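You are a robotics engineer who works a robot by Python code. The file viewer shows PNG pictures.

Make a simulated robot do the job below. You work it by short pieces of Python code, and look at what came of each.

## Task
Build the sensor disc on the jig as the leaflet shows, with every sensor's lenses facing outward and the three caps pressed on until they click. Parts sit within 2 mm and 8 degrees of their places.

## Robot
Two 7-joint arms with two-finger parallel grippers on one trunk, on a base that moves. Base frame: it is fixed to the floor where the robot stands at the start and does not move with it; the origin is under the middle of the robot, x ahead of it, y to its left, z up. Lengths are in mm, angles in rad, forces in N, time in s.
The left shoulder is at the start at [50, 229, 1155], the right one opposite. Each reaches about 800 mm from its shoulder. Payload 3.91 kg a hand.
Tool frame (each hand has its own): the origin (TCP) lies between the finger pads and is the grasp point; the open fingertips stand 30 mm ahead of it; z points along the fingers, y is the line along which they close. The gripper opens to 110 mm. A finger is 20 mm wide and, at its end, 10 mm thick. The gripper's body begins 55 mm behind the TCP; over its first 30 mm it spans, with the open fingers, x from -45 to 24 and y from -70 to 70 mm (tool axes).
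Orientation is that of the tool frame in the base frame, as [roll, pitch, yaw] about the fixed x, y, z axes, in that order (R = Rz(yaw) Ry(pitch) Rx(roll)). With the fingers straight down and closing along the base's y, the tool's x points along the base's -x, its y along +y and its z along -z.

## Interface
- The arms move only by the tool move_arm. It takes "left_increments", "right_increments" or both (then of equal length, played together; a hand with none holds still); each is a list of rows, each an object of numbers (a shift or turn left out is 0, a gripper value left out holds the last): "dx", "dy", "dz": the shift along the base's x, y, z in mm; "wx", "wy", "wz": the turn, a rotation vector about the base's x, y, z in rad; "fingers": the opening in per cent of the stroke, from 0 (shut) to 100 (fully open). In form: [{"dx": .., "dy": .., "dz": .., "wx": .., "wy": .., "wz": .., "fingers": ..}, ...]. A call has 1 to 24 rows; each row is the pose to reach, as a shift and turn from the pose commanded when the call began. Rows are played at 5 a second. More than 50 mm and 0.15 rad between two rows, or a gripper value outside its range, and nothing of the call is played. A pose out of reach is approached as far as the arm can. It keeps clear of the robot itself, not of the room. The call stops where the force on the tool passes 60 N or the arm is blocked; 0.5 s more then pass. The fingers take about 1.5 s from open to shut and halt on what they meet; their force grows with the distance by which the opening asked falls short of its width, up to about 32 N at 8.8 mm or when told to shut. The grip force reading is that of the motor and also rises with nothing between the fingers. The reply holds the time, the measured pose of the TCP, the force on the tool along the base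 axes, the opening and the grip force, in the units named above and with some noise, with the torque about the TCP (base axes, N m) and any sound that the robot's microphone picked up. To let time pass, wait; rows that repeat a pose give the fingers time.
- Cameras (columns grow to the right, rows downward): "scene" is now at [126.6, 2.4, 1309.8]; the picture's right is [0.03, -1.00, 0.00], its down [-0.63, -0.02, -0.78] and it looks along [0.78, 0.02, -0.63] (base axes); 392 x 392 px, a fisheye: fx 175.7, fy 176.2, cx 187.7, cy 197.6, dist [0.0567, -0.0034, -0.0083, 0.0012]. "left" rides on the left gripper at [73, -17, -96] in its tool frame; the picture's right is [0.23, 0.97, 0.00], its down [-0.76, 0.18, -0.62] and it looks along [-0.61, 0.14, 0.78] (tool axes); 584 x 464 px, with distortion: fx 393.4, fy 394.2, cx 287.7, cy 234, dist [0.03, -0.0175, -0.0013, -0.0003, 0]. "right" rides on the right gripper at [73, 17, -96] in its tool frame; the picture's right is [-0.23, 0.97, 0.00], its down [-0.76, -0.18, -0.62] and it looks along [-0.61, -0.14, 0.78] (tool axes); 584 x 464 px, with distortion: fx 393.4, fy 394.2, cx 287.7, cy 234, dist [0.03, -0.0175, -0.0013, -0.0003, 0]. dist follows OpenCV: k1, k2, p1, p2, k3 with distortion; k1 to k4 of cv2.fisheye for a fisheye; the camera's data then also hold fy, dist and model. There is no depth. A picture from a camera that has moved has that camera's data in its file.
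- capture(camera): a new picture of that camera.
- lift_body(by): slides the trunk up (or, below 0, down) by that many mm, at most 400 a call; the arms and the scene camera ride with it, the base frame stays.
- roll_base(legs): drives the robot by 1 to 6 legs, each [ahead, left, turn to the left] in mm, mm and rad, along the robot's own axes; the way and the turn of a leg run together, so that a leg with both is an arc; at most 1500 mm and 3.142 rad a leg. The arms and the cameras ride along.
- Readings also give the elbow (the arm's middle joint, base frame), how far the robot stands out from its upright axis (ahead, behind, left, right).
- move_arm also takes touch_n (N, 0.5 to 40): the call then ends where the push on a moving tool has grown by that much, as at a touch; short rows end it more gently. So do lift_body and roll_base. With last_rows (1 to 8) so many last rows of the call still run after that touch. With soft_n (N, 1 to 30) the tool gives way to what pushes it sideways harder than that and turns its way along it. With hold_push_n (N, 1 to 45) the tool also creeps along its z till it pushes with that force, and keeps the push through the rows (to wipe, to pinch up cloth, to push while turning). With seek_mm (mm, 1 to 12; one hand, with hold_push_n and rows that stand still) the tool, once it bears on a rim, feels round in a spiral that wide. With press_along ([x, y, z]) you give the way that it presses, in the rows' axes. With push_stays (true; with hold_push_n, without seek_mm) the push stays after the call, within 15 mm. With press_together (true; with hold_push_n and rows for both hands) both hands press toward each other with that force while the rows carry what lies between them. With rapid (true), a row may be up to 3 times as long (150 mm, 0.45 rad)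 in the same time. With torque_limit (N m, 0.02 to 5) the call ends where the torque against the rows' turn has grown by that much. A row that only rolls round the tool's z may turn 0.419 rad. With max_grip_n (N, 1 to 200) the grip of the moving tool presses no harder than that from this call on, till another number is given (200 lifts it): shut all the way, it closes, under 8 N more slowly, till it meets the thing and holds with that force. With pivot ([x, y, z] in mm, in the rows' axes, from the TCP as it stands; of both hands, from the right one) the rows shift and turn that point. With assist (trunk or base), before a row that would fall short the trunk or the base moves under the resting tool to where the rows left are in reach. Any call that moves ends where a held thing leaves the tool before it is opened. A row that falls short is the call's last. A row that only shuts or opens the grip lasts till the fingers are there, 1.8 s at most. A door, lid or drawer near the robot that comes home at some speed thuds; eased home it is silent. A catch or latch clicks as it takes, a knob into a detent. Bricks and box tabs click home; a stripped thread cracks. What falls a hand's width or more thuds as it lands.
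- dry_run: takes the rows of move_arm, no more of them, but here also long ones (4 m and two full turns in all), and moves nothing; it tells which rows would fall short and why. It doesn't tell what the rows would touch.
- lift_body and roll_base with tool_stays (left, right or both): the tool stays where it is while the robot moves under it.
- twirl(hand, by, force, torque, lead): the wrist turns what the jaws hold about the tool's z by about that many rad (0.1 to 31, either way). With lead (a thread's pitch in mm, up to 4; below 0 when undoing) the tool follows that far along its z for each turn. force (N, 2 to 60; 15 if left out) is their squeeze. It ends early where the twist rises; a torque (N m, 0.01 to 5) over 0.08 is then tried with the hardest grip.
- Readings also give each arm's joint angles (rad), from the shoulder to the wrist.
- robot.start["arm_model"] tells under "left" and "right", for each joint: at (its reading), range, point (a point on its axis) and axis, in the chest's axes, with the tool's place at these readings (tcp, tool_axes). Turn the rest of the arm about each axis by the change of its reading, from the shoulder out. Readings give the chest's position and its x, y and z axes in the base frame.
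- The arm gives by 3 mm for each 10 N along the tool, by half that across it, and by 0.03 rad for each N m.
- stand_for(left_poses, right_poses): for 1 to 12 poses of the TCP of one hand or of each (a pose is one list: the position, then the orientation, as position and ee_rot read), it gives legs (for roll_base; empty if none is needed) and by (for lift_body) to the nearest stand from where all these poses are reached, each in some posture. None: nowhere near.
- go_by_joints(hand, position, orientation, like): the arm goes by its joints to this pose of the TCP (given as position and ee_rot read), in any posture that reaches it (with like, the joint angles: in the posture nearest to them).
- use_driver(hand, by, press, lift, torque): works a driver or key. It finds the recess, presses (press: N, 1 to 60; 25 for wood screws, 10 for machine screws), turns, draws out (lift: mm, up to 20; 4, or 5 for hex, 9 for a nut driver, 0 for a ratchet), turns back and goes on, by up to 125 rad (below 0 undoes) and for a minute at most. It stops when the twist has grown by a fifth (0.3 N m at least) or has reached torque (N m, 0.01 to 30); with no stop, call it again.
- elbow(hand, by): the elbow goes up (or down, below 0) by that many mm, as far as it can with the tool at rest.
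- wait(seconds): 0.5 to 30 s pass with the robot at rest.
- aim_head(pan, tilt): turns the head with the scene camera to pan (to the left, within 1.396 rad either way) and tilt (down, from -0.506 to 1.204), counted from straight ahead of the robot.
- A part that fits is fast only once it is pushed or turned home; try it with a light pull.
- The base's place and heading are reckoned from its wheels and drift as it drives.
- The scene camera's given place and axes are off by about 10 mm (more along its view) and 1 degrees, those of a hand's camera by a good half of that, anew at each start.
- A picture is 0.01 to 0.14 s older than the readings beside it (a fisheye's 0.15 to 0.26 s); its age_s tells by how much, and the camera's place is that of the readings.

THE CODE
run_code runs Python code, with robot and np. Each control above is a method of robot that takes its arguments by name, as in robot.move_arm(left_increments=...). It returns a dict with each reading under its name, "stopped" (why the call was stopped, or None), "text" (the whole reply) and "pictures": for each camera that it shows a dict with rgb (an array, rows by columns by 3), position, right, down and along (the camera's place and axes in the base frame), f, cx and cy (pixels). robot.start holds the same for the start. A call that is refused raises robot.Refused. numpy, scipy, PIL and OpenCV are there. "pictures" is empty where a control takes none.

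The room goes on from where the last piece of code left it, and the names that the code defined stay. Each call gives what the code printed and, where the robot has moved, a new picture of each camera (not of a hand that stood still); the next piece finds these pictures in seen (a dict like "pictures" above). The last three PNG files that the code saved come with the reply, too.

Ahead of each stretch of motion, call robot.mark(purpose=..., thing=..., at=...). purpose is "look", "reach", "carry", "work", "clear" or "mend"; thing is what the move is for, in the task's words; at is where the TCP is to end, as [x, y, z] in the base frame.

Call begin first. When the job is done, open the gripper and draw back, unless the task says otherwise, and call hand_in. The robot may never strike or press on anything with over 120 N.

Request:
begin()

```text
The code runs in /workdir/runs/start0.
t: 0.0
left_position: [346.2, 69.4, 1149.0]
left_ee_rot: [-3.141, 0.001, -3.14]
left_contact_force: [0.7, 0.3, -0.4]
left_torque: [0.01, 0.0, 0.0]
left_grip_width: 109.8
left_grip_force: 0.0
left_joint angles: [1.946, 0.496, -1.367, 1.92, 2.025, -1.798, 1.515]
left_elbow: [311.3, 357.4, 1260.8]
right_position: [366.9, -197.2, 1135.2]
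right_ee_rot: [3.14, 0.0, 3.141]
right_contact_force: [0.5, 0.5, -0.2]
right_torque: [-0.01, -0.01, 0.02]
right_grip_width: 110.0
right_grip_force: 0.1
right_joint angles: [1.698, 0.841, -1.129, 2.011, -1.241, 2.011, -1.878]
right_elbow: [266.7, -448.0, 1192.9]
trunk travel left (down, up): [-375.0, 128.0]
robot x, y, heading: [-3.4, 0.6, 0.001]
stands out: [412.0, 295.0, 420.0, 516.0]
chest position: [-0.6, 0.8, 1155.1]
chest axes: [[1.0, 0.0, 0.0], [0.0, 1.0, 0.0], [0.0, 0.0, 1.0]]
head pan, tilt: [0.024, 0.682]
at 0 s; pictures: scene, right, left
```

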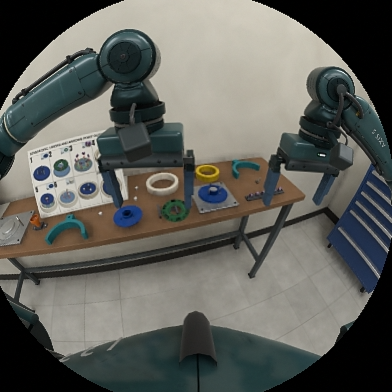

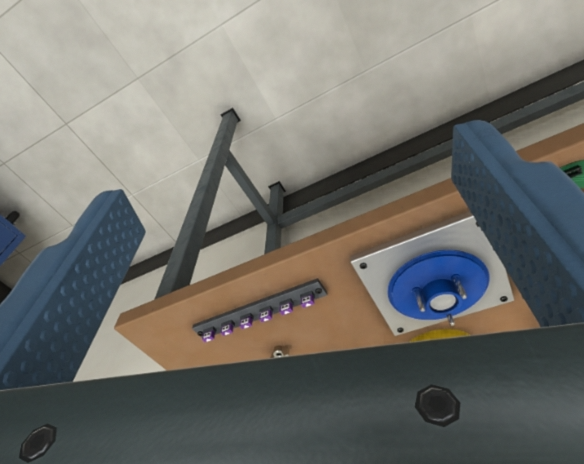

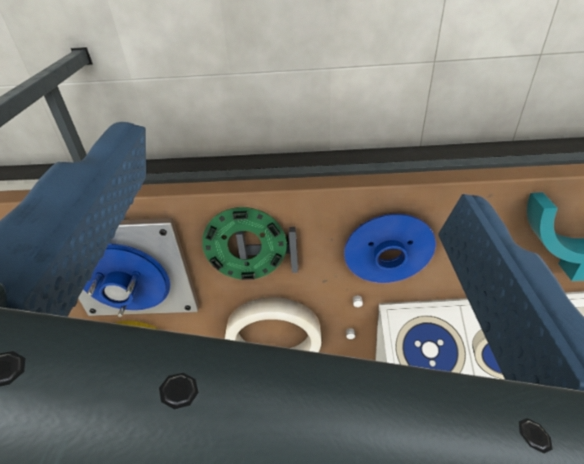

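```python
import cv2, os
from PIL import Image
print(robot.start.keys())
for k,v in robot.start['pictures'].items():
    print(k,{a:(b if a!='rgb' else b.shape) for a,b in v.items()})
print(robot.start['arm_model'])
def up(pic,name,box=None,s=3):
    im=pic['rgb'] if isinstance(pic,dict) else pic
    if box: im=im[box[1]:box[3],box[0]:box[2]]
    im=cv2.resize(im,None,fx=s,fy=s,interpolation=cv2.INTER_CUBIC)
    Image.fromarray(im).save(name)
P=robot.start['pictures']
up(P['scene'],'a.png',(0,120,320,280),5)
up(P['left'],'b.png',None,2)
up(P['right'],'c.png',None,2)
```

```text
dict_keys(['stopped', 'text', 't', 'left_position', 'left_ee_rot', 'left_contact_force', 'left_torque', 'left_grip_width', 'left_grip_force', 'left_joint angles', 'left_elbow', 'right_position', 'right_ee_rot', 'right_contact_force', 'right_torque', 'right_grip_width', 'right_grip_force', 'right_joint angles', 'right_elbow', 'trunk travel left (down, up)', 'robot x, y, heading', 'stands out', 'chest position', 'chest axes', 'head pan, tilt', 'pictures', 'arm_model'])
scene {'position': array([ 126.6,    2.4, 1309.8]), 'right': array([ 0.025 , -0.9997,  0.    ]), 'down': array([-0.6307, -0.0158, -0.7759]), 'along': array([ 0.7756,  0.0194, -0.6309]), 'f': 175.7, 'cx': 187.7, 'cy': 197.6, 'fy': 176.2, 'dist': array([ 0.0567, -0.0034, -0.0083,  0.0012]), 'model': 'fisheye', 'age_s': 0.243, 'rgb': (392, 392, 3)}
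right {'position': array([ 294.6, -180.6, 1229.9]), 'right': array([2.269e-01, 9.739e-01, 3.000e-04]), 'down': array([ 0.7615, -0.1777,  0.6234]), 'along': array([ 0.6072, -0.1413, -0.7819]), 'f': 393.4, 'cx': 287.7, 'cy': 234.0, 'fy': 394.2, 'dist': array([ 0.03  , -0.0175, -0.0013, -0.0003,  0.    ]), 'model': 'radial', 'age_s': 0.044, 'rgb': (464, 584, 3)}
left {'position': array([ 273.7,   51.4, 1245.5]), 'right': array([-2.294e-01,  9.733e-01,  4.000e-04]), 'down': array([0.7608, 0.179 , 0.6237]), 'along': array([ 0.607 ,  0.1434, -0.7817]), 'f': 393.4, 'cx': 287.7, 'cy': 234.0, 'fy': 394.2, 'dist': array([ 0.03  , -0.0175, -0.0013, -0.0003,  0.    ]), 'model': 'radial', 'age_s': 0.041, 'rgb': (464, 584, 3)}
{'left': {'at': [1.94657, 0.49498, -1.36747, 1.92073, 2.02423, -1.79821, 1.51495], 'range': [[-1.15192, 2.96706], [-0.40143, 2.56563], [-2.56563, 2.56563], [0.03491, 2.51327], [-2.86234, 2.86234], [-2.00713, 2.00713], [-3.00197, 3.00197]], 'point': [[50.0, 164.6, 0.0], [50.0, 229.0, 0.0], [126.1, 273.2, 30.0], [310.9, 359.0, 107.3], [334.2, 268.7, 137.5], [345.7, 70.3, 183.7], [345.6, 70.2, 128.7]], 'axis': [[0.0, -1.0, 0.0], [-0.367, 0.0, 0.9302], [-0.8186, -0.475, -0.323], [0.4487, -0.1778, -0.8758], [-0.0563, 0.9725, -0.2262], [-0.9983, -0.0577, 0.0004], [0.0003, 0.0009, 1.0]], 'slides': [False, False, False, False, False, False, False], 'tcp': [345.6, 70.1, -6.3], 'tool_axes': [[-1.0, -0.0019, 0.0003], [-0.0019, 1.0, -0.0009], [-0.0003, -0.0009, -1.0]]}, 'right': {'at': [1.69855, 0.84125, -1.12836, 2.01027, -1.24006, 2.00992, -1.87867], 'range': [[-1.15192, 2.96706], [-0.40143, 2.56563], [-2.56563, 2.56563], [0.03491, 2.51327], [-2.86234, 2.86234], [-2.00713, 2.00713], [-3.00197, 3.00197]], 'point': [[50.0, -164.6, 0.0], [50.0, -229.0, 0.0], [111.5, -298.3,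 7.9], [267.2, -448.1, 36.5], [310.7, -373.6, 83.3], [366.6, -197.7, 170.1], [366.7, -197.7, 115.1]], 'axis': [[0.0, -1.0, 0.0], [0.1274, 0.0, -0.9919], [0.6611, -0.7455, 0.0849], [-0.4316, -0.2853, 0.8557], [0.2742, 0.8623, 0.4258], [-0.953, 0.3031, -0.0002], [0.0004, 0.0006, -1.0]], 'slides': [False, False, False, False, False, False, False], 'tcp': [366.7, -197.6, -19.9], 'tool_axes': [[-1.0, 0.0, -0.0004], [0.0, 1.0, 0.0006], [0.0004, 0.0006, -1.0]]}}
at 0 s; pictures: a.png, b.png, c.png
```

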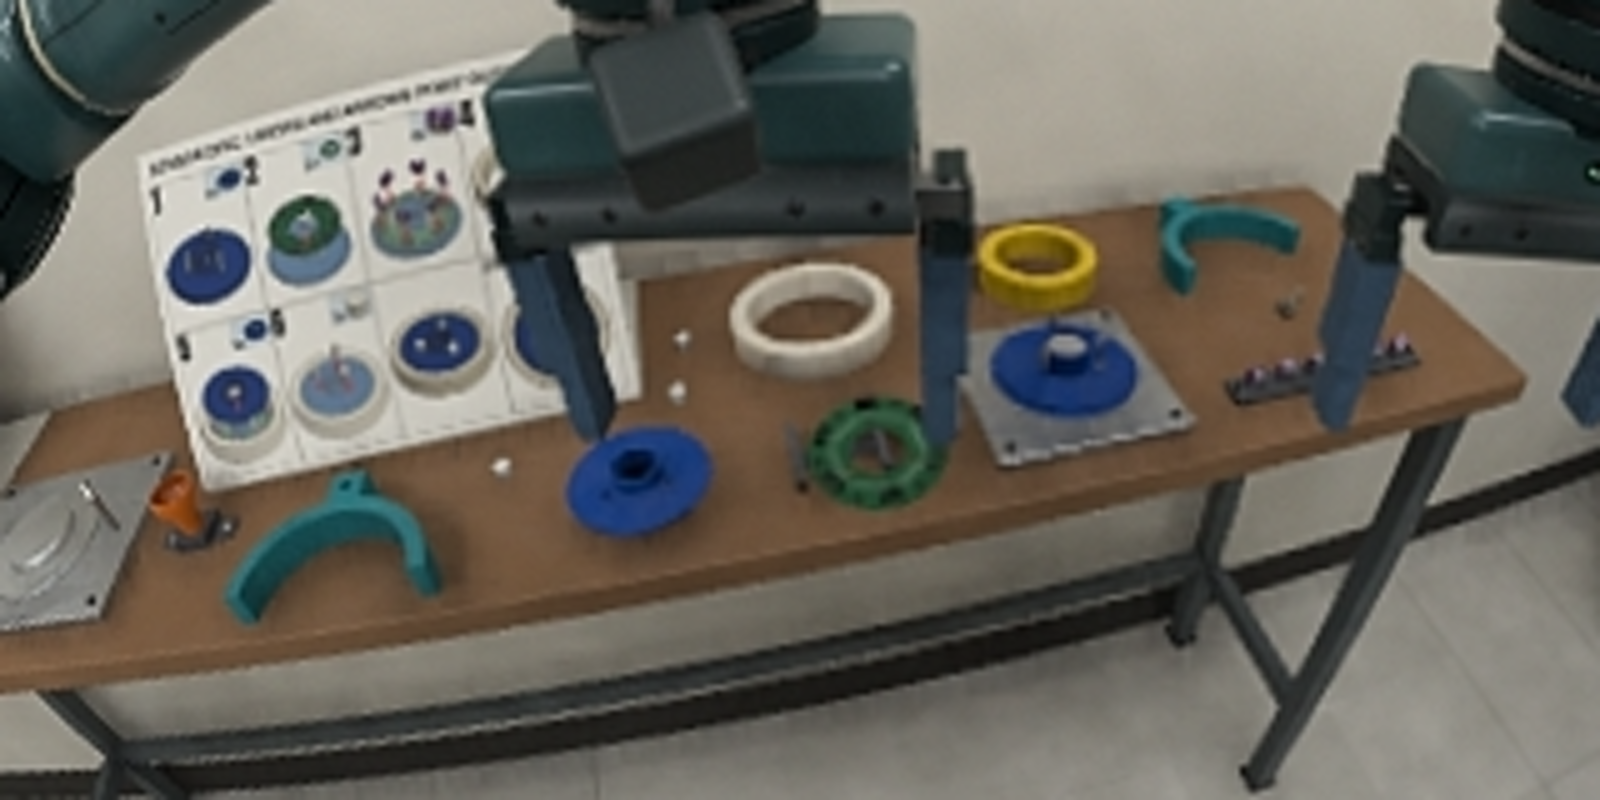

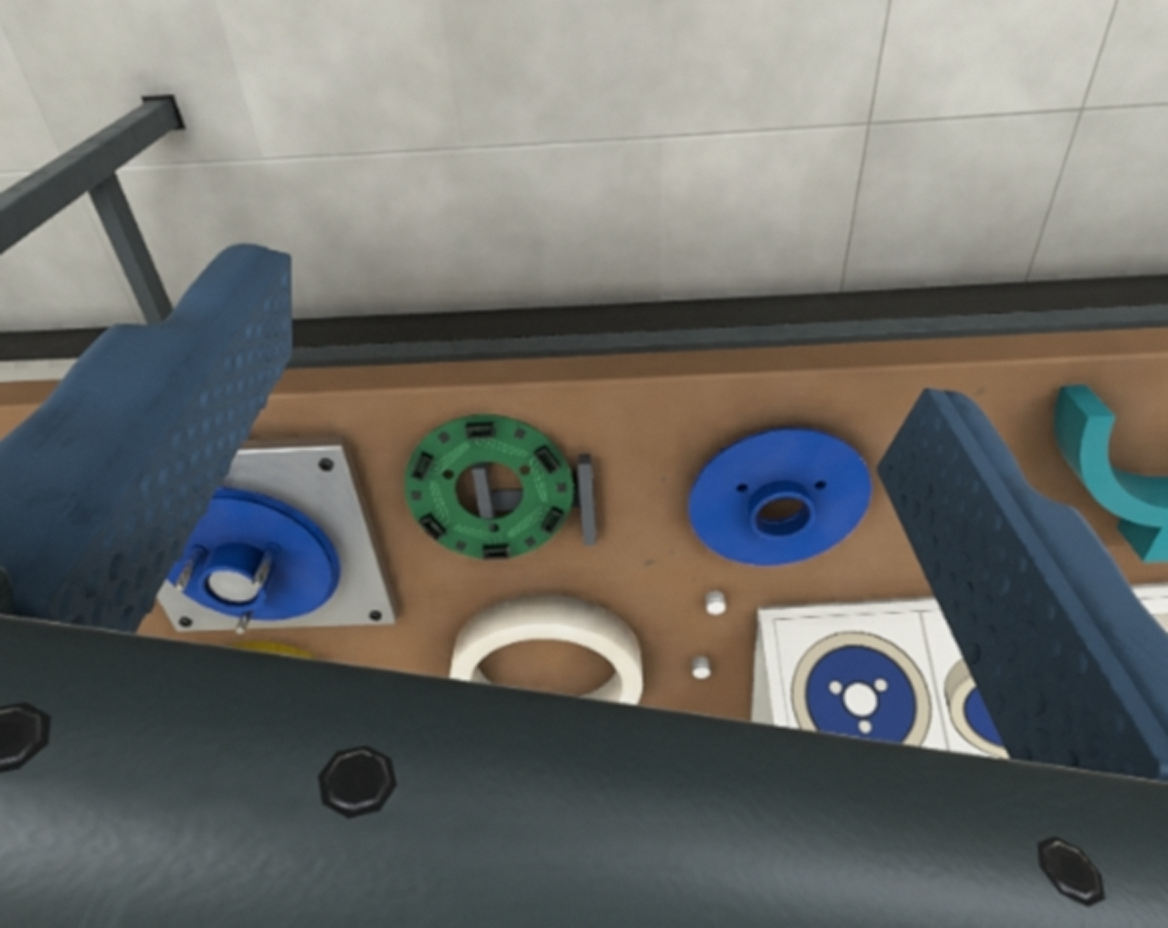

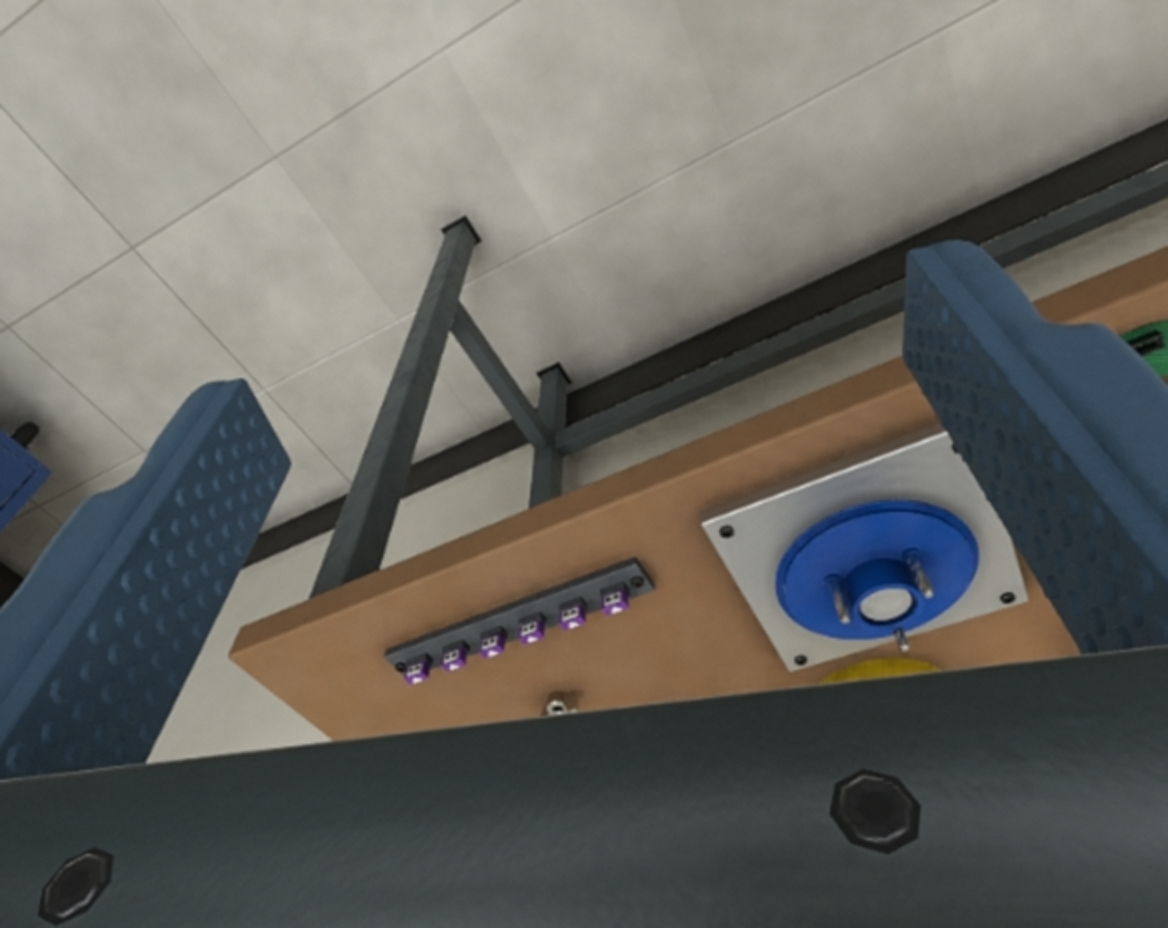

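```python
from scipy.spatial.transform import Rotation as Rot
from scipy.optimize import least_squares
np.set_printoptions(precision=2,suppress=True,linewidth=160)
def KK(p): return np.array([[p['f'],0,p['cx']],[0,p['fy'],p['cy']],[0,0,1.]])
def RC(p):
    R=np.array([p['right'],p['down'],p['along']],float).T
    u,s,vt=np.linalg.svd(R); return u@vt
def rays(p,uv):
    uv=np.array(uv,float).reshape(-1,1,2)
    if p['model']=='fisheye': n=cv2.fisheye.undistortPoints(uv,KK(p),np.array(p['dist'],float))
    else: n=cv2.undistortPoints(uv,KK(p),np.array(p['dist'],float))
    n=n.reshape(-1,2); d=np.c_[n,np.ones(len(n))]@RC(p).T
    return d/np.linalg.norm(d,axis=1)[:,None]
def proj(p,X):
    X=(np.array(X,float).reshape(-1,3)-p['position'])@RC(p)
    x=X[:,0]/X[:,2];y=X[:,1]/X[:,2];D=p['dist']
    if p['model']=='fisheye':
        r=np.hypot(X[:,0],X[:,1])+1e-12;th=np.arctan2(r,X[:,2]);td=th*(1+D[0]*th**2+D[1]*th**4+D[2]*th**6+D[3]*th**8)
        xd=X[:,0]/r*td;yd=X[:,1]/r*td
    else:
        r2=x*x+y*y;k=1+D[0]*r2+D[1]*r2**2+D[4]*r2**3
        xd=x*k+2*D[2]*x*y+D[3]*(r2+2*x*x);yd=y*k+D[2]*(r2+2*y*y)+2*D[3]*x*y
    return np.c_[xd*p['f']+p['cx'],yd*p['fy']+p['cy']]
def onz(p,uv,z):
    d=rays(p,uv);t=(z-p['position'][2])/d[:,2]
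    return p['position']+d*t[:,None]
def tri(*obs):
    A=np.zeros((3,3));b=np.zeros(3)
    for p,uv in obs:
        d=rays(p,uv)[0];M=np.eye(3)-np.outer(d,d);A+=M;b+=M@p['position']
    X=np.linalg.solve(A,b)
    return X,[np.round(proj(p,X)[0]-np.array(uv),1) for p,uv in obs]
def ortho(p,c,half,z,s=4,name=None,grid=10,ang=0):
    # top view; up = +x (rotated by ang), left=+y
    hx,hy=(half,half) if np.isscalar(half) else half
    a=np.arange(-hx,hx,1/s)[::-1]+0.5/s; b=np.arange(-hy,hy,1/s)[::-1]+0.5/s
    A,B=np.meshgrid(a,b,indexing='ij')
    ca,sa=np.cos(ang),np.sin(ang)
    X=np.stack([c[0]+ca*A-sa*B,c[1]+sa*A+ca*B,np.full(A.shape,z)],-1)
    uv=proj(p,X.reshape(-1,3)).reshape(*A.shape,2).astype(np.float32)
    im=cv2.remap(p['rgb'],uv[...,0],uv[...,1],cv2.INTER_CUBIC)
    if name: Image.fromarray(im).save(name)
    return im
L0,R0,S0=P['left'],P['right'],P['scene']
print(tri((L0,(187.5,307.5)),(R0,(503.5,298.5))))
print(tri((L0,(92.5,311)),(R0,(400,330))))
print(tri((L0,(116,292)),(R0,(443,302))))
print(tri((L0,(92.5,311)),(R0,(400,330)),(S0,(1105/5,120+317/5))))
print(tri((L0,(163,232)),(S0,(1010/5,120+447/5))))
print(tri((R0,(363,265.5)),(S0,(1175/5,120+413/5))))
```

```text
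(array([743.43,  10.39, 865.43]), [array([-1. ,  3.9]), array([-0.9, -4.3])])
(array([ 788.53, -126.55,  860.11]), [array([-1.1,  3.5]), array([-0.6, -3.6])])
(array([694.  , -77.67, 897.6 ]), [array([-1.1,  4. ]), array([-0.8, -4.2])])
(array([ 784.48, -128.35,  862.36]), [array([-3.2,  2.7]), array([-1.7, -3.9]), array([-0.9, -0.3])])
(array([622.77, -36.93, 844.72]), [array([-3.3,  1.8]), array([-0.9,  0.8])])
(array([ 633.86, -166.41,  878.36]), [array([-0.7, -1.3]), array([-0.1, -0.4])])
at 0 s; pictures: none, as the robot has not moved
```

```python
def gridim(im,c,half,s,step=50):
    hx,hy=(half,half) if np.isscalar(half) else half
    im=im.copy()
    for x in np.arange(np.ceil((c[0]-hx)/step)*step,c[0]+hx,step):
        r=int(round((c[0]+hx-x)*s)); cv2.line(im,(0,r),(im.shape[1],r),(255,255,0),1); cv2.putText(im,'%d'%x,(2,r-2),0,0.4,(255,0,0),1)
    for y in np.arange(np.ceil((c[1]-hy)/step)*step,c[1]+hy,step):
        r=int(round((c[1]+hy-y)*s)); cv2.line(im,(r,0),(r,im.shape[0]),(255,255,0),1); cv2.putText(im,'%d'%y,(r+2,12),0,0.4,(255,0,0),1)
    return im
c=(700,150);h=(350,750)
for n,p in zip('abc',(S0,L0,R0)):
    Image.fromarray(gridim(ortho(p,c,h,855,1),c,h,1,100)).save(n+'.png')
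```

```text
at 0 s; pictures: a.png, b.png, c.png
```

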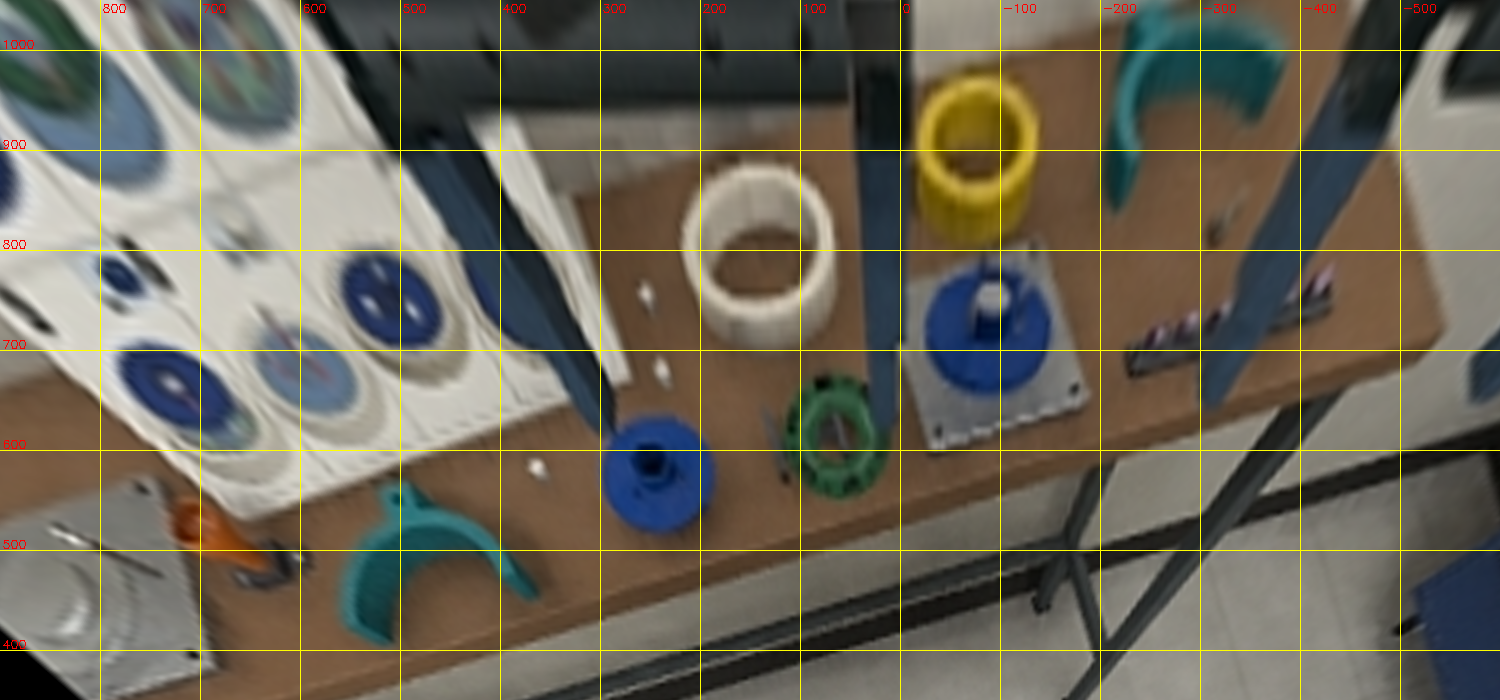

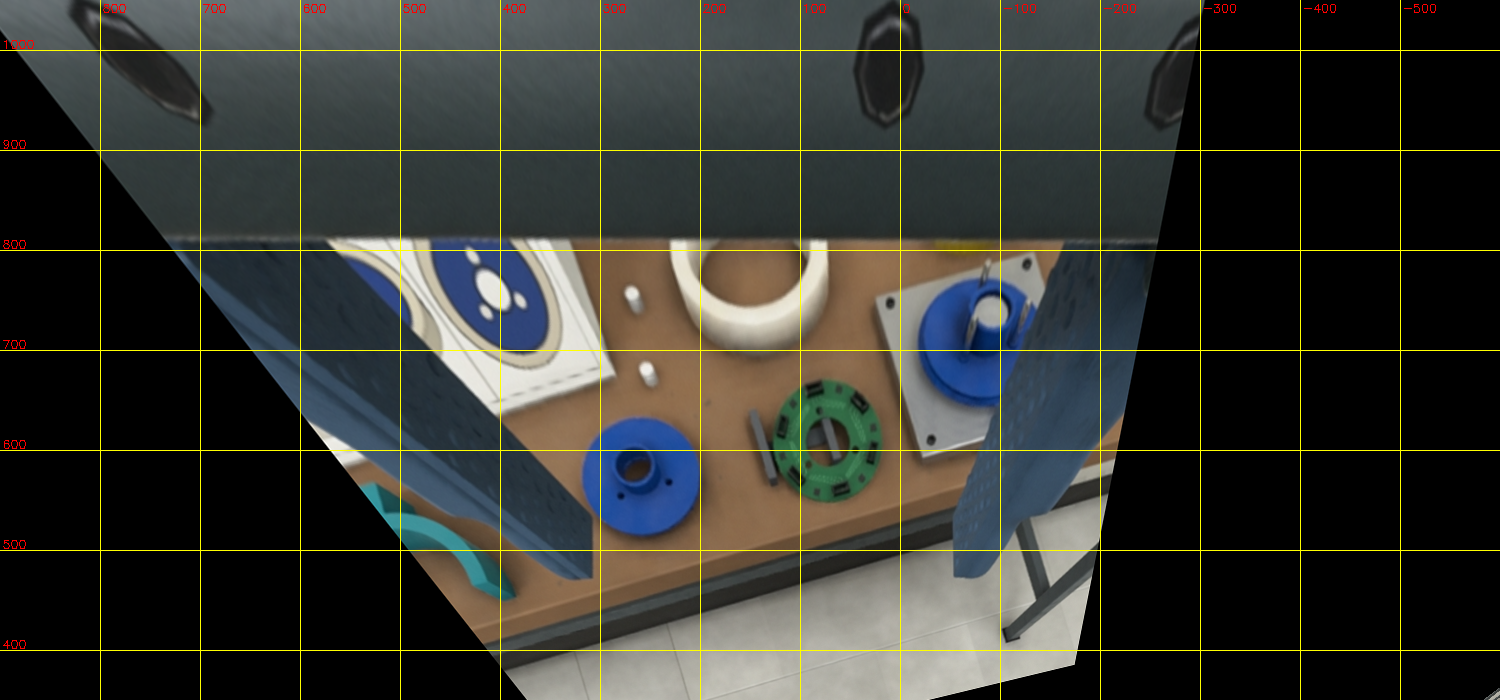

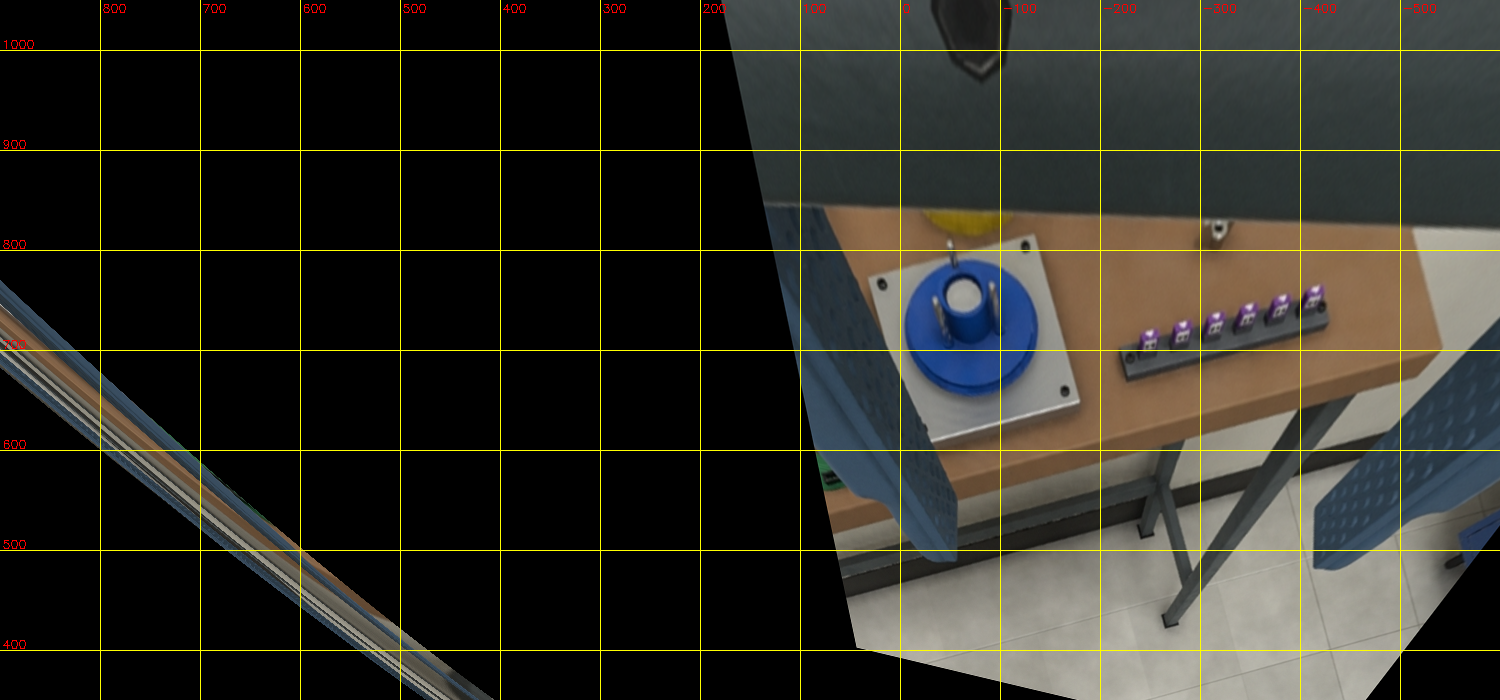

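```python
TH=np.radians(16.1)
U=np.array([np.cos(TH),np.sin(TH),0]);V=np.array([-np.sin(TH),np.cos(TH),0]);Z=np.array([0,0,1.])
bl=onz(S0,[(205/5,120+490/5)],857)[0];br=onz(S0,[(641/5,120+397/5)],857)[0]
d=rays(S0,[(28,151.4)])[0];t=((bl-S0['position'])@V)/(d@V);tl=S0['position']+t*d
print(bl,br,tl,[ (x@U,x@V) for x in (bl,br,tl)])
ctr=(br+tl)/2;print(ctr)
ST=dict(robot.start)
def Rm(rpy): return Rot.from_euler('xyz',rpy).as_matrix()
def rpy(R): return Rot.from_matrix(R).as_euler('xyz')
RD=np.diag([-1.,1,-1])
def Rz(a): return Rot.from_rotvec([0,0,a]).as_matrix()
def Rv(v): return Rot.from_rotvec(v).as_matrix()
def Rdown(yaw): return Rz(yaw)@RD
CMD={h:[np.array(ST[h+'_position'],float),Rm(ST[h+'_ee_rot'])] for h in('left','right')}
def mkrow(h,p,R,f=None):
    d=np.array(p)-CMD[h][0];w=Rot.from_matrix(R@CMD[h][1].T).as_rotvec()
    r=dict(dx=float(d[0]),dy=float(d[1]),dz=float(d[2]),wx=float(w[0]),wy=float(w[1]),wz=float(w[2]))
    if f is not None: r['fingers']=float(f)
    return r
CAMT={'left':(np.array([73,-17,-96.]),None),'right':(np.array([73,17,-96.]),None)}
for h,p in(('left',L0),('right',R0)):
    R=Rm(ST[h+'_ee_rot']);CAMT[h]=(R.T@(p['position']-ST[h+'_position']),R.T@RC(p));print(CAMT[h])
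def fakecam(h,p,R):
    q=dict(L0);q['position']=p+R@CAMT[h][0];M=R@CAMT[h][1];q['right'],q['down'],q['along']=M.T;return q
tr=tl+br-bl
for pos,yaw,pit in [((400,230,1150),0.45,0.45),((420,260,1150),0.4,0.3),((420,260,1150),0.4,0.45),((400,260,1150),0.4,0.4)]:
    R=Rz(yaw)@Rv([0,-pit,0])@RD
    print(pos,yaw,pit,proj(fakecam('left',np.array(pos),R),[bl,br,tr,tl]).round().tolist())
    print(robot.dry_run(left_increments=[mkrow('left',pos,R)])['text'])
```

```text
[526.66 652.5  857.  ] [665.22 263.8  857.  ] [ 655.97  689.83 1116.08] [(np.float64(686.9553147201619), np.float64(480.8613548834413)), (np.float64(712.2891760590835), np.float64(68.9757726923918)), (np.float64(821.5452326084378), np.float64(480.8613548834414))]
[660.6  476.81 986.54]
(array([ 72.43, -17.94, -96.56]), array([[ 0.23, -0.76, -0.61],
       [ 0.97,  0.18,  0.14],
       [-0.  , -0.62,  0.78]]))
(array([ 72.31,  16.71, -94.67]), array([[-0.23, -0.76, -0.61],
       [ 0.97, -0.18, -0.14],
       [ 0.  , -0.62,  0.78]]))
(400, 230, 1150) 0.45 0.45 [[489.0, 176.0], [198.0, 86.0], [134.0, 327.0], [436.0, 375.0]]
every row is in reach
(420, 260, 1150) 0.4 0.3 [[492.0, 198.0], [185.0, 118.0], [117.0, 374.0], [460.0, 421.0]]
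every row is in reach
(420, 260, 1150) 0.4 0.45 [[509.0, 156.0], [191.0, 66.0], [131.0, 322.0], [455.0, 372.0]]
every row is in reach
(400, 260, 1150) 0.4 0.4 [[488.0, 177.0], [183.0, 95.0], [122.0, 342.0], [443.0, 389.0]]
every row is in reach
at 0 s; pictures: scene
```

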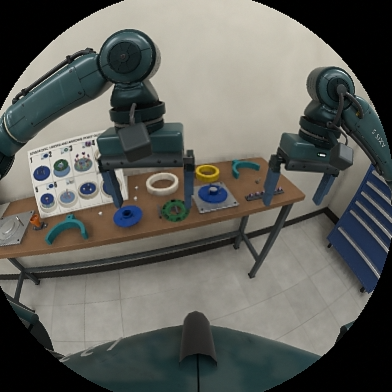

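```python
r=robot.capture(camera='left');print(r.keys());print(r['text'])
for i in range(5):
    r=robot.capture(camera='left');p=r['pictures']['left'];print(r.get('t'),r.get('left_position'),p['position'],np.array(p['along'])*1000)
for pos,yaw,pit in [((400,230,1130),0.5,0.62),((390,230,1130),0.5,0.58),((390,230,1120),0.55,0.62)]:
    R=Rz(yaw)@Rv([0,-pit,0])@RD
    print(pos,yaw,pit,proj(fakecam('left',np.array(pos),R),[bl,br,tr,tl]).round().tolist())
```

```text
dict_keys(['stopped', 'text', 'taken', 'pictures'])
taken
None None [ 273.7   51.4 1245.5] [ 607.   143.4 -781.7]
None None [ 273.7   51.4 1245.5] [ 607.   143.4 -781.7]
None None [ 273.7   51.4 1245.5] [ 607.   143.4 -781.7]
None None [ 273.7   51.4 1245.5] [ 607.   143.4 -781.7]
None None [ 273.7   51.4 1245.5] [ 607.   143.4 -781.7]
(400, 230, 1130) 0.5 0.62 [[493.0, 142.0], [189.0, 32.0], [126.0, 285.0], [417.0, 335.0]]
(390, 230, 1130) 0.5 0.58 [[480.0, 156.0], [184.0, 52.0], [120.0, 298.0], [411.0, 347.0]]
(390, 230, 1120) 0.55 0.62 [[468.0, 153.0], [171.0, 38.0], [103.0, 291.0], [393.0, 339.0]]
at 0 s; pictures: none, as the robot has not moved
```

```python
from scipy.spatial.transform import Slerp
LOG=[]
def upd(r):
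    for k,v in r.items():
        if k!='pictures': ST[k]=v
    LOG.append({k:v for k,v in r.items() if k!='pictures'})
def meas(h): return np.array(ST[h+'_position'],float),Rm(ST[h+'_ee_rot'])
def brief(r,hs):
    s='t=%s stopped=%s'%(r.get('t'),r['stopped'])
    for h in hs:
        s+='\n %s pos %s rot %s F %s T %s w %s gf %s cmd %s'%(h,np.array(r[h+'_position']).tolist(),np.array(r[h+'_ee_rot']).tolist(),np.array(r[h+'_contact_force']).tolist(),np.array(r[h+'_torque']).tolist(),r[h+'_grip_width'],r[h+'_grip_force'],CMD[h][0].round(1))
    ex=[l for l in r['text'].split('\n') if not l.startswith(('t:','left_position','right_position','left_ee','right_ee','left_contact_force:','right_contact_force:','left_torque:','right_torque:','left_grip','right_grip','left_joint','right_joint','left_elbow','right_elbow','trunk travel','robot x','stands out','chest','head pan'))]
    print(s,'\n',' | '.join(ex))
def pathposes(h,wps,step=35,astep=0.12,n=None,blend=25):
    # wps: list of (pos,R); smooth path from the commanded pose, corners rounded
    ps=[CMD[h][0]]+[np.array(w[0],float) for w in wps];Rs=[CMD[h][1]]
    for w in wps: Rs.append(Rs[-1] if w[1] is None else w[1])
    seg=[max(np.linalg.norm(ps[i+1]-ps[i])/step,Rot.from_matrix(Rs[i+1]@Rs[i].T).magnitude()/astep,1e-4) for i in range(len(wps))]
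    T=np.r_[0,np.cumsum(seg)];sl=Slerp(T,Rot.from_matrix(Rs))
    if n is None: n=int(max(2,np.ceil(T[-1]*1.2)+1))
    v=np.ones(n)
    if n>=5: v[0]=v[-1]=0.4;v[1]=v[-2]=0.8
    elif n>=3: v[0]=0.7;v[-1]=0.5
    s=np.cumsum(v)/v.sum()*T[-1];s[-1]=T[-1]
    lin=lambda t:np.array([np.interp(t,T,[p[k] for p in ps]) for k in range(3)])
    out=[]
    for t in s:
        p=lin(t)
        for i in range(1,len(wps)):
            la=np.linalg.norm(ps[i]-ps[i-1]);lb=np.linalg.norm(ps[i+1]-ps[i])
            ta=seg[i-1]*min(0.45,blend/max(la,1e-6));tb=seg[i]*min(0.45,blend/max(lb,1e-6))
            if T[i]-ta<t<T[i]+tb:
                q=0.5*(t-T[i]+ta)/ta if t<T[i] else 0.5+0.5*(t-T[i])/tb
                p=(1-q)**2*lin(T[i]-ta)+2*q*(1-q)*ps[i]+q*q*lin(T[i]+tb)
        out.append((p,sl(min(t,T[-1])).as_matrix()))
    return out
FING={'left':100,'right':100}
def play(poses,f=None,quiet=False,**kw):
    # poses: {hand:[(p,R)]}, f:{hand:percent}
    f=f or {};args={h+'_increments':[mkrow(h,p,R,f.get(h)) for p,R in ps] for h,ps in poses.items()}
    r=robot.move_arm(**args,**kw);upd(r)
    for h,ps in poses.items():
        if h in f: FING[h]=f[h]
        if r['stopped'] or any(k in kw for k in('hold_push_n','soft_n')): CMD[h]=list(meas(h))
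        else: CMD[h]=[np.array(ps[-1][0],float),ps[-1][1]]
    if not quiet: brief(r,poses.keys())
    return r
def go(h,wps,f=None,step=35,astep=0.12,n=None,blend=25,hold=0,**kw):
    ps=pathposes(h,wps,step,astep,n,blend);ps+= [ps[-1]]*hold
    while ps:
        a,ps=ps[:24],ps[24:]
        r=play({h:a},{h:f} if f is not None else None,quiet=bool(ps),**kw)
        if r['stopped']:
            if ps: brief(r,[h])
            break
    return r
def go2(wl,wr,fl=None,fr=None,step=35,astep=0.12,blend=25,**kw):
    n=max(len(pathposes('left',wl,step,astep)),len(pathposes('right',wr,step,astep)))
    a=pathposes('left',wl,step,astep,n,blend);b=pathposes('right',wr,step,astep,n,blend)
    f={k:v for k,v in(('left',fl),('right',fr)) if v is not None}
    for i in range(0,n,24):
        r=play({'left':a[i:i+24],'right':b[i:i+24]},f,**kw)
        if r['stopped']: break
    return r
PICS={}
def snap(cam,name,n=6):
    ims=[]
    for i in range(n):
        p=robot.capture(camera=cam)['pictures'][cam];ims.append(p['rgb'].astype(np.float32))
    p=dict(p);p['rgb']=np.clip(np.mean(ims,0)+0.5,0,255).astype(np.uint8);p['cam']=cam;p['st']={k:v for k,v in ST.items() if k not in('pictures','arm_model')}
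    if cam!='scene': p['cmd']=[x.copy() for x in CMD[cam]]
    PICS[name]=p;return p
robot.mark(purpose='look',thing='leaflet',at=[385,230,1120])
R=Rz(0.54)@Rv([0,-0.64,0])@RD
r=go('left',[((385,230,1120),R)])
p=snap('left','leaf');snap('scene','s1')
Image.fromarray(cv2.resize(p['rgb'][::-1,::-1][90:464,90:510],None,fx=3.5,fy=3.5,interpolation=cv2.INTER_CUBIC)).save('a.png')
```

```text
t=2.4 stopped=None
 left pos [384.5, 230.1, 1120.3] rot [3.141, 0.639, -2.605] F [-0.2, 0.2, 0.5] T [0.02, -0.03, -0.02] w 109.8 gf 0.1 cmd [ 385.  230. 1120.] 
 left joints allow a turn about the tool's z of: [4.887, -1.047]
at 2 s; pictures: scene, left, a.png
```

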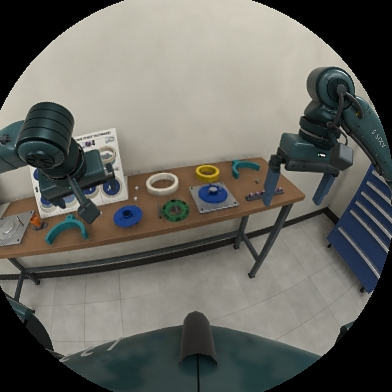

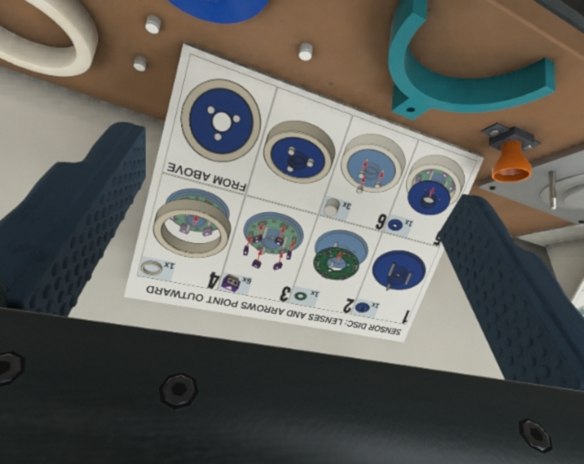

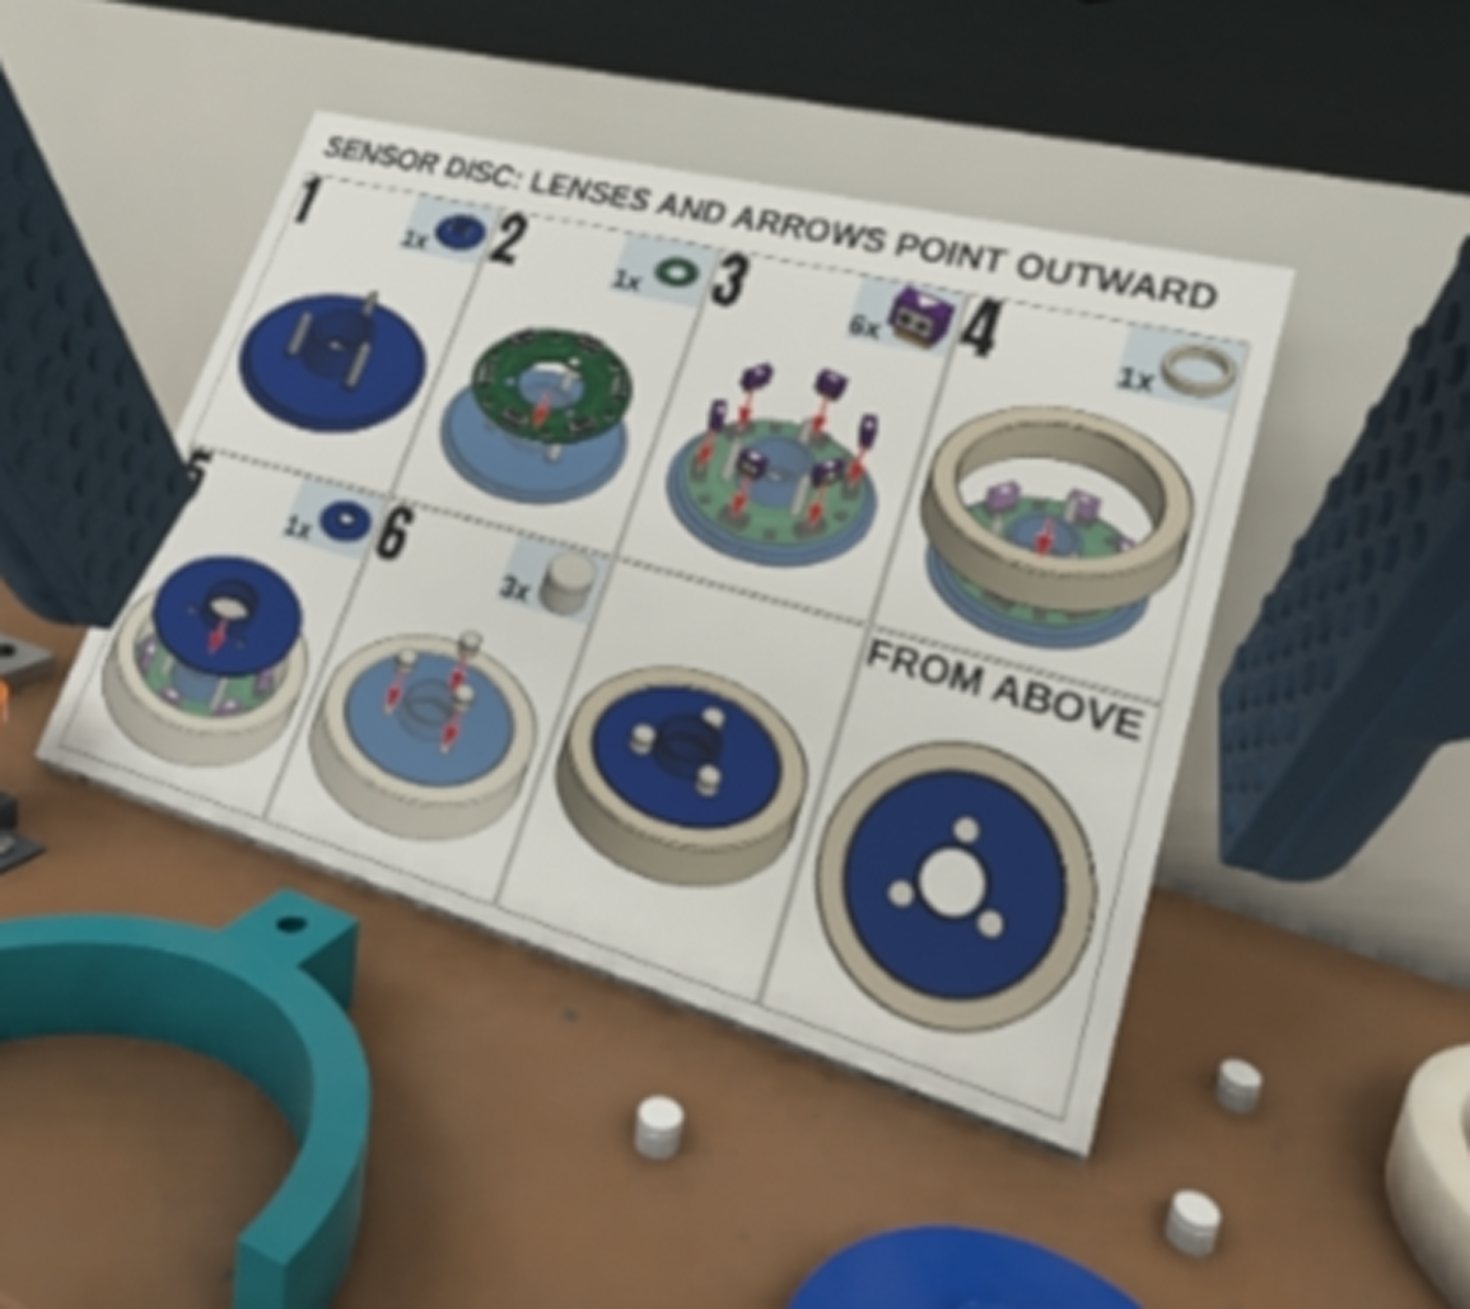

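```python
p=snap('left','leaf',16)
def unflip(x,y): return (583-(x/3.5+90-0.36),463-(y/3.5+90-0.36))
src=np.float32([unflip(316,112),unflip(1295,271),unflip(1088,1156),unflip(38,757)])
H=cv2.getPerspectiveTransform(src,np.float32([[0,0],[1680,0],[1680,1188],[0,1188]]))
im=cv2.warpPerspective(p['rgb'],H,(1680,1188),flags=cv2.INTER_LANCZOS4)
def sharp(im,s,a=1.0,g=1.0):
    im=im.astype(np.float32);im=np.clip(im+a*(im-cv2.GaussianBlur(im,(0,0),s)),0,255)
    return (255*(im/255)**g).astype(np.uint8)
Image.fromarray(sharp(im,5,1.0,0.7)).save('a.png')
s=snap('scene','s1',16)
up(sharp(s['rgb'],1,0.8),'b.png',(100,150,300,240),8)
up(sharp(L0['rgb'],1,0.8,0.8),'c.png',(70,190,450,360),4)
```

```text
at 2 s; pictures: a.png, b.png, c.png
```

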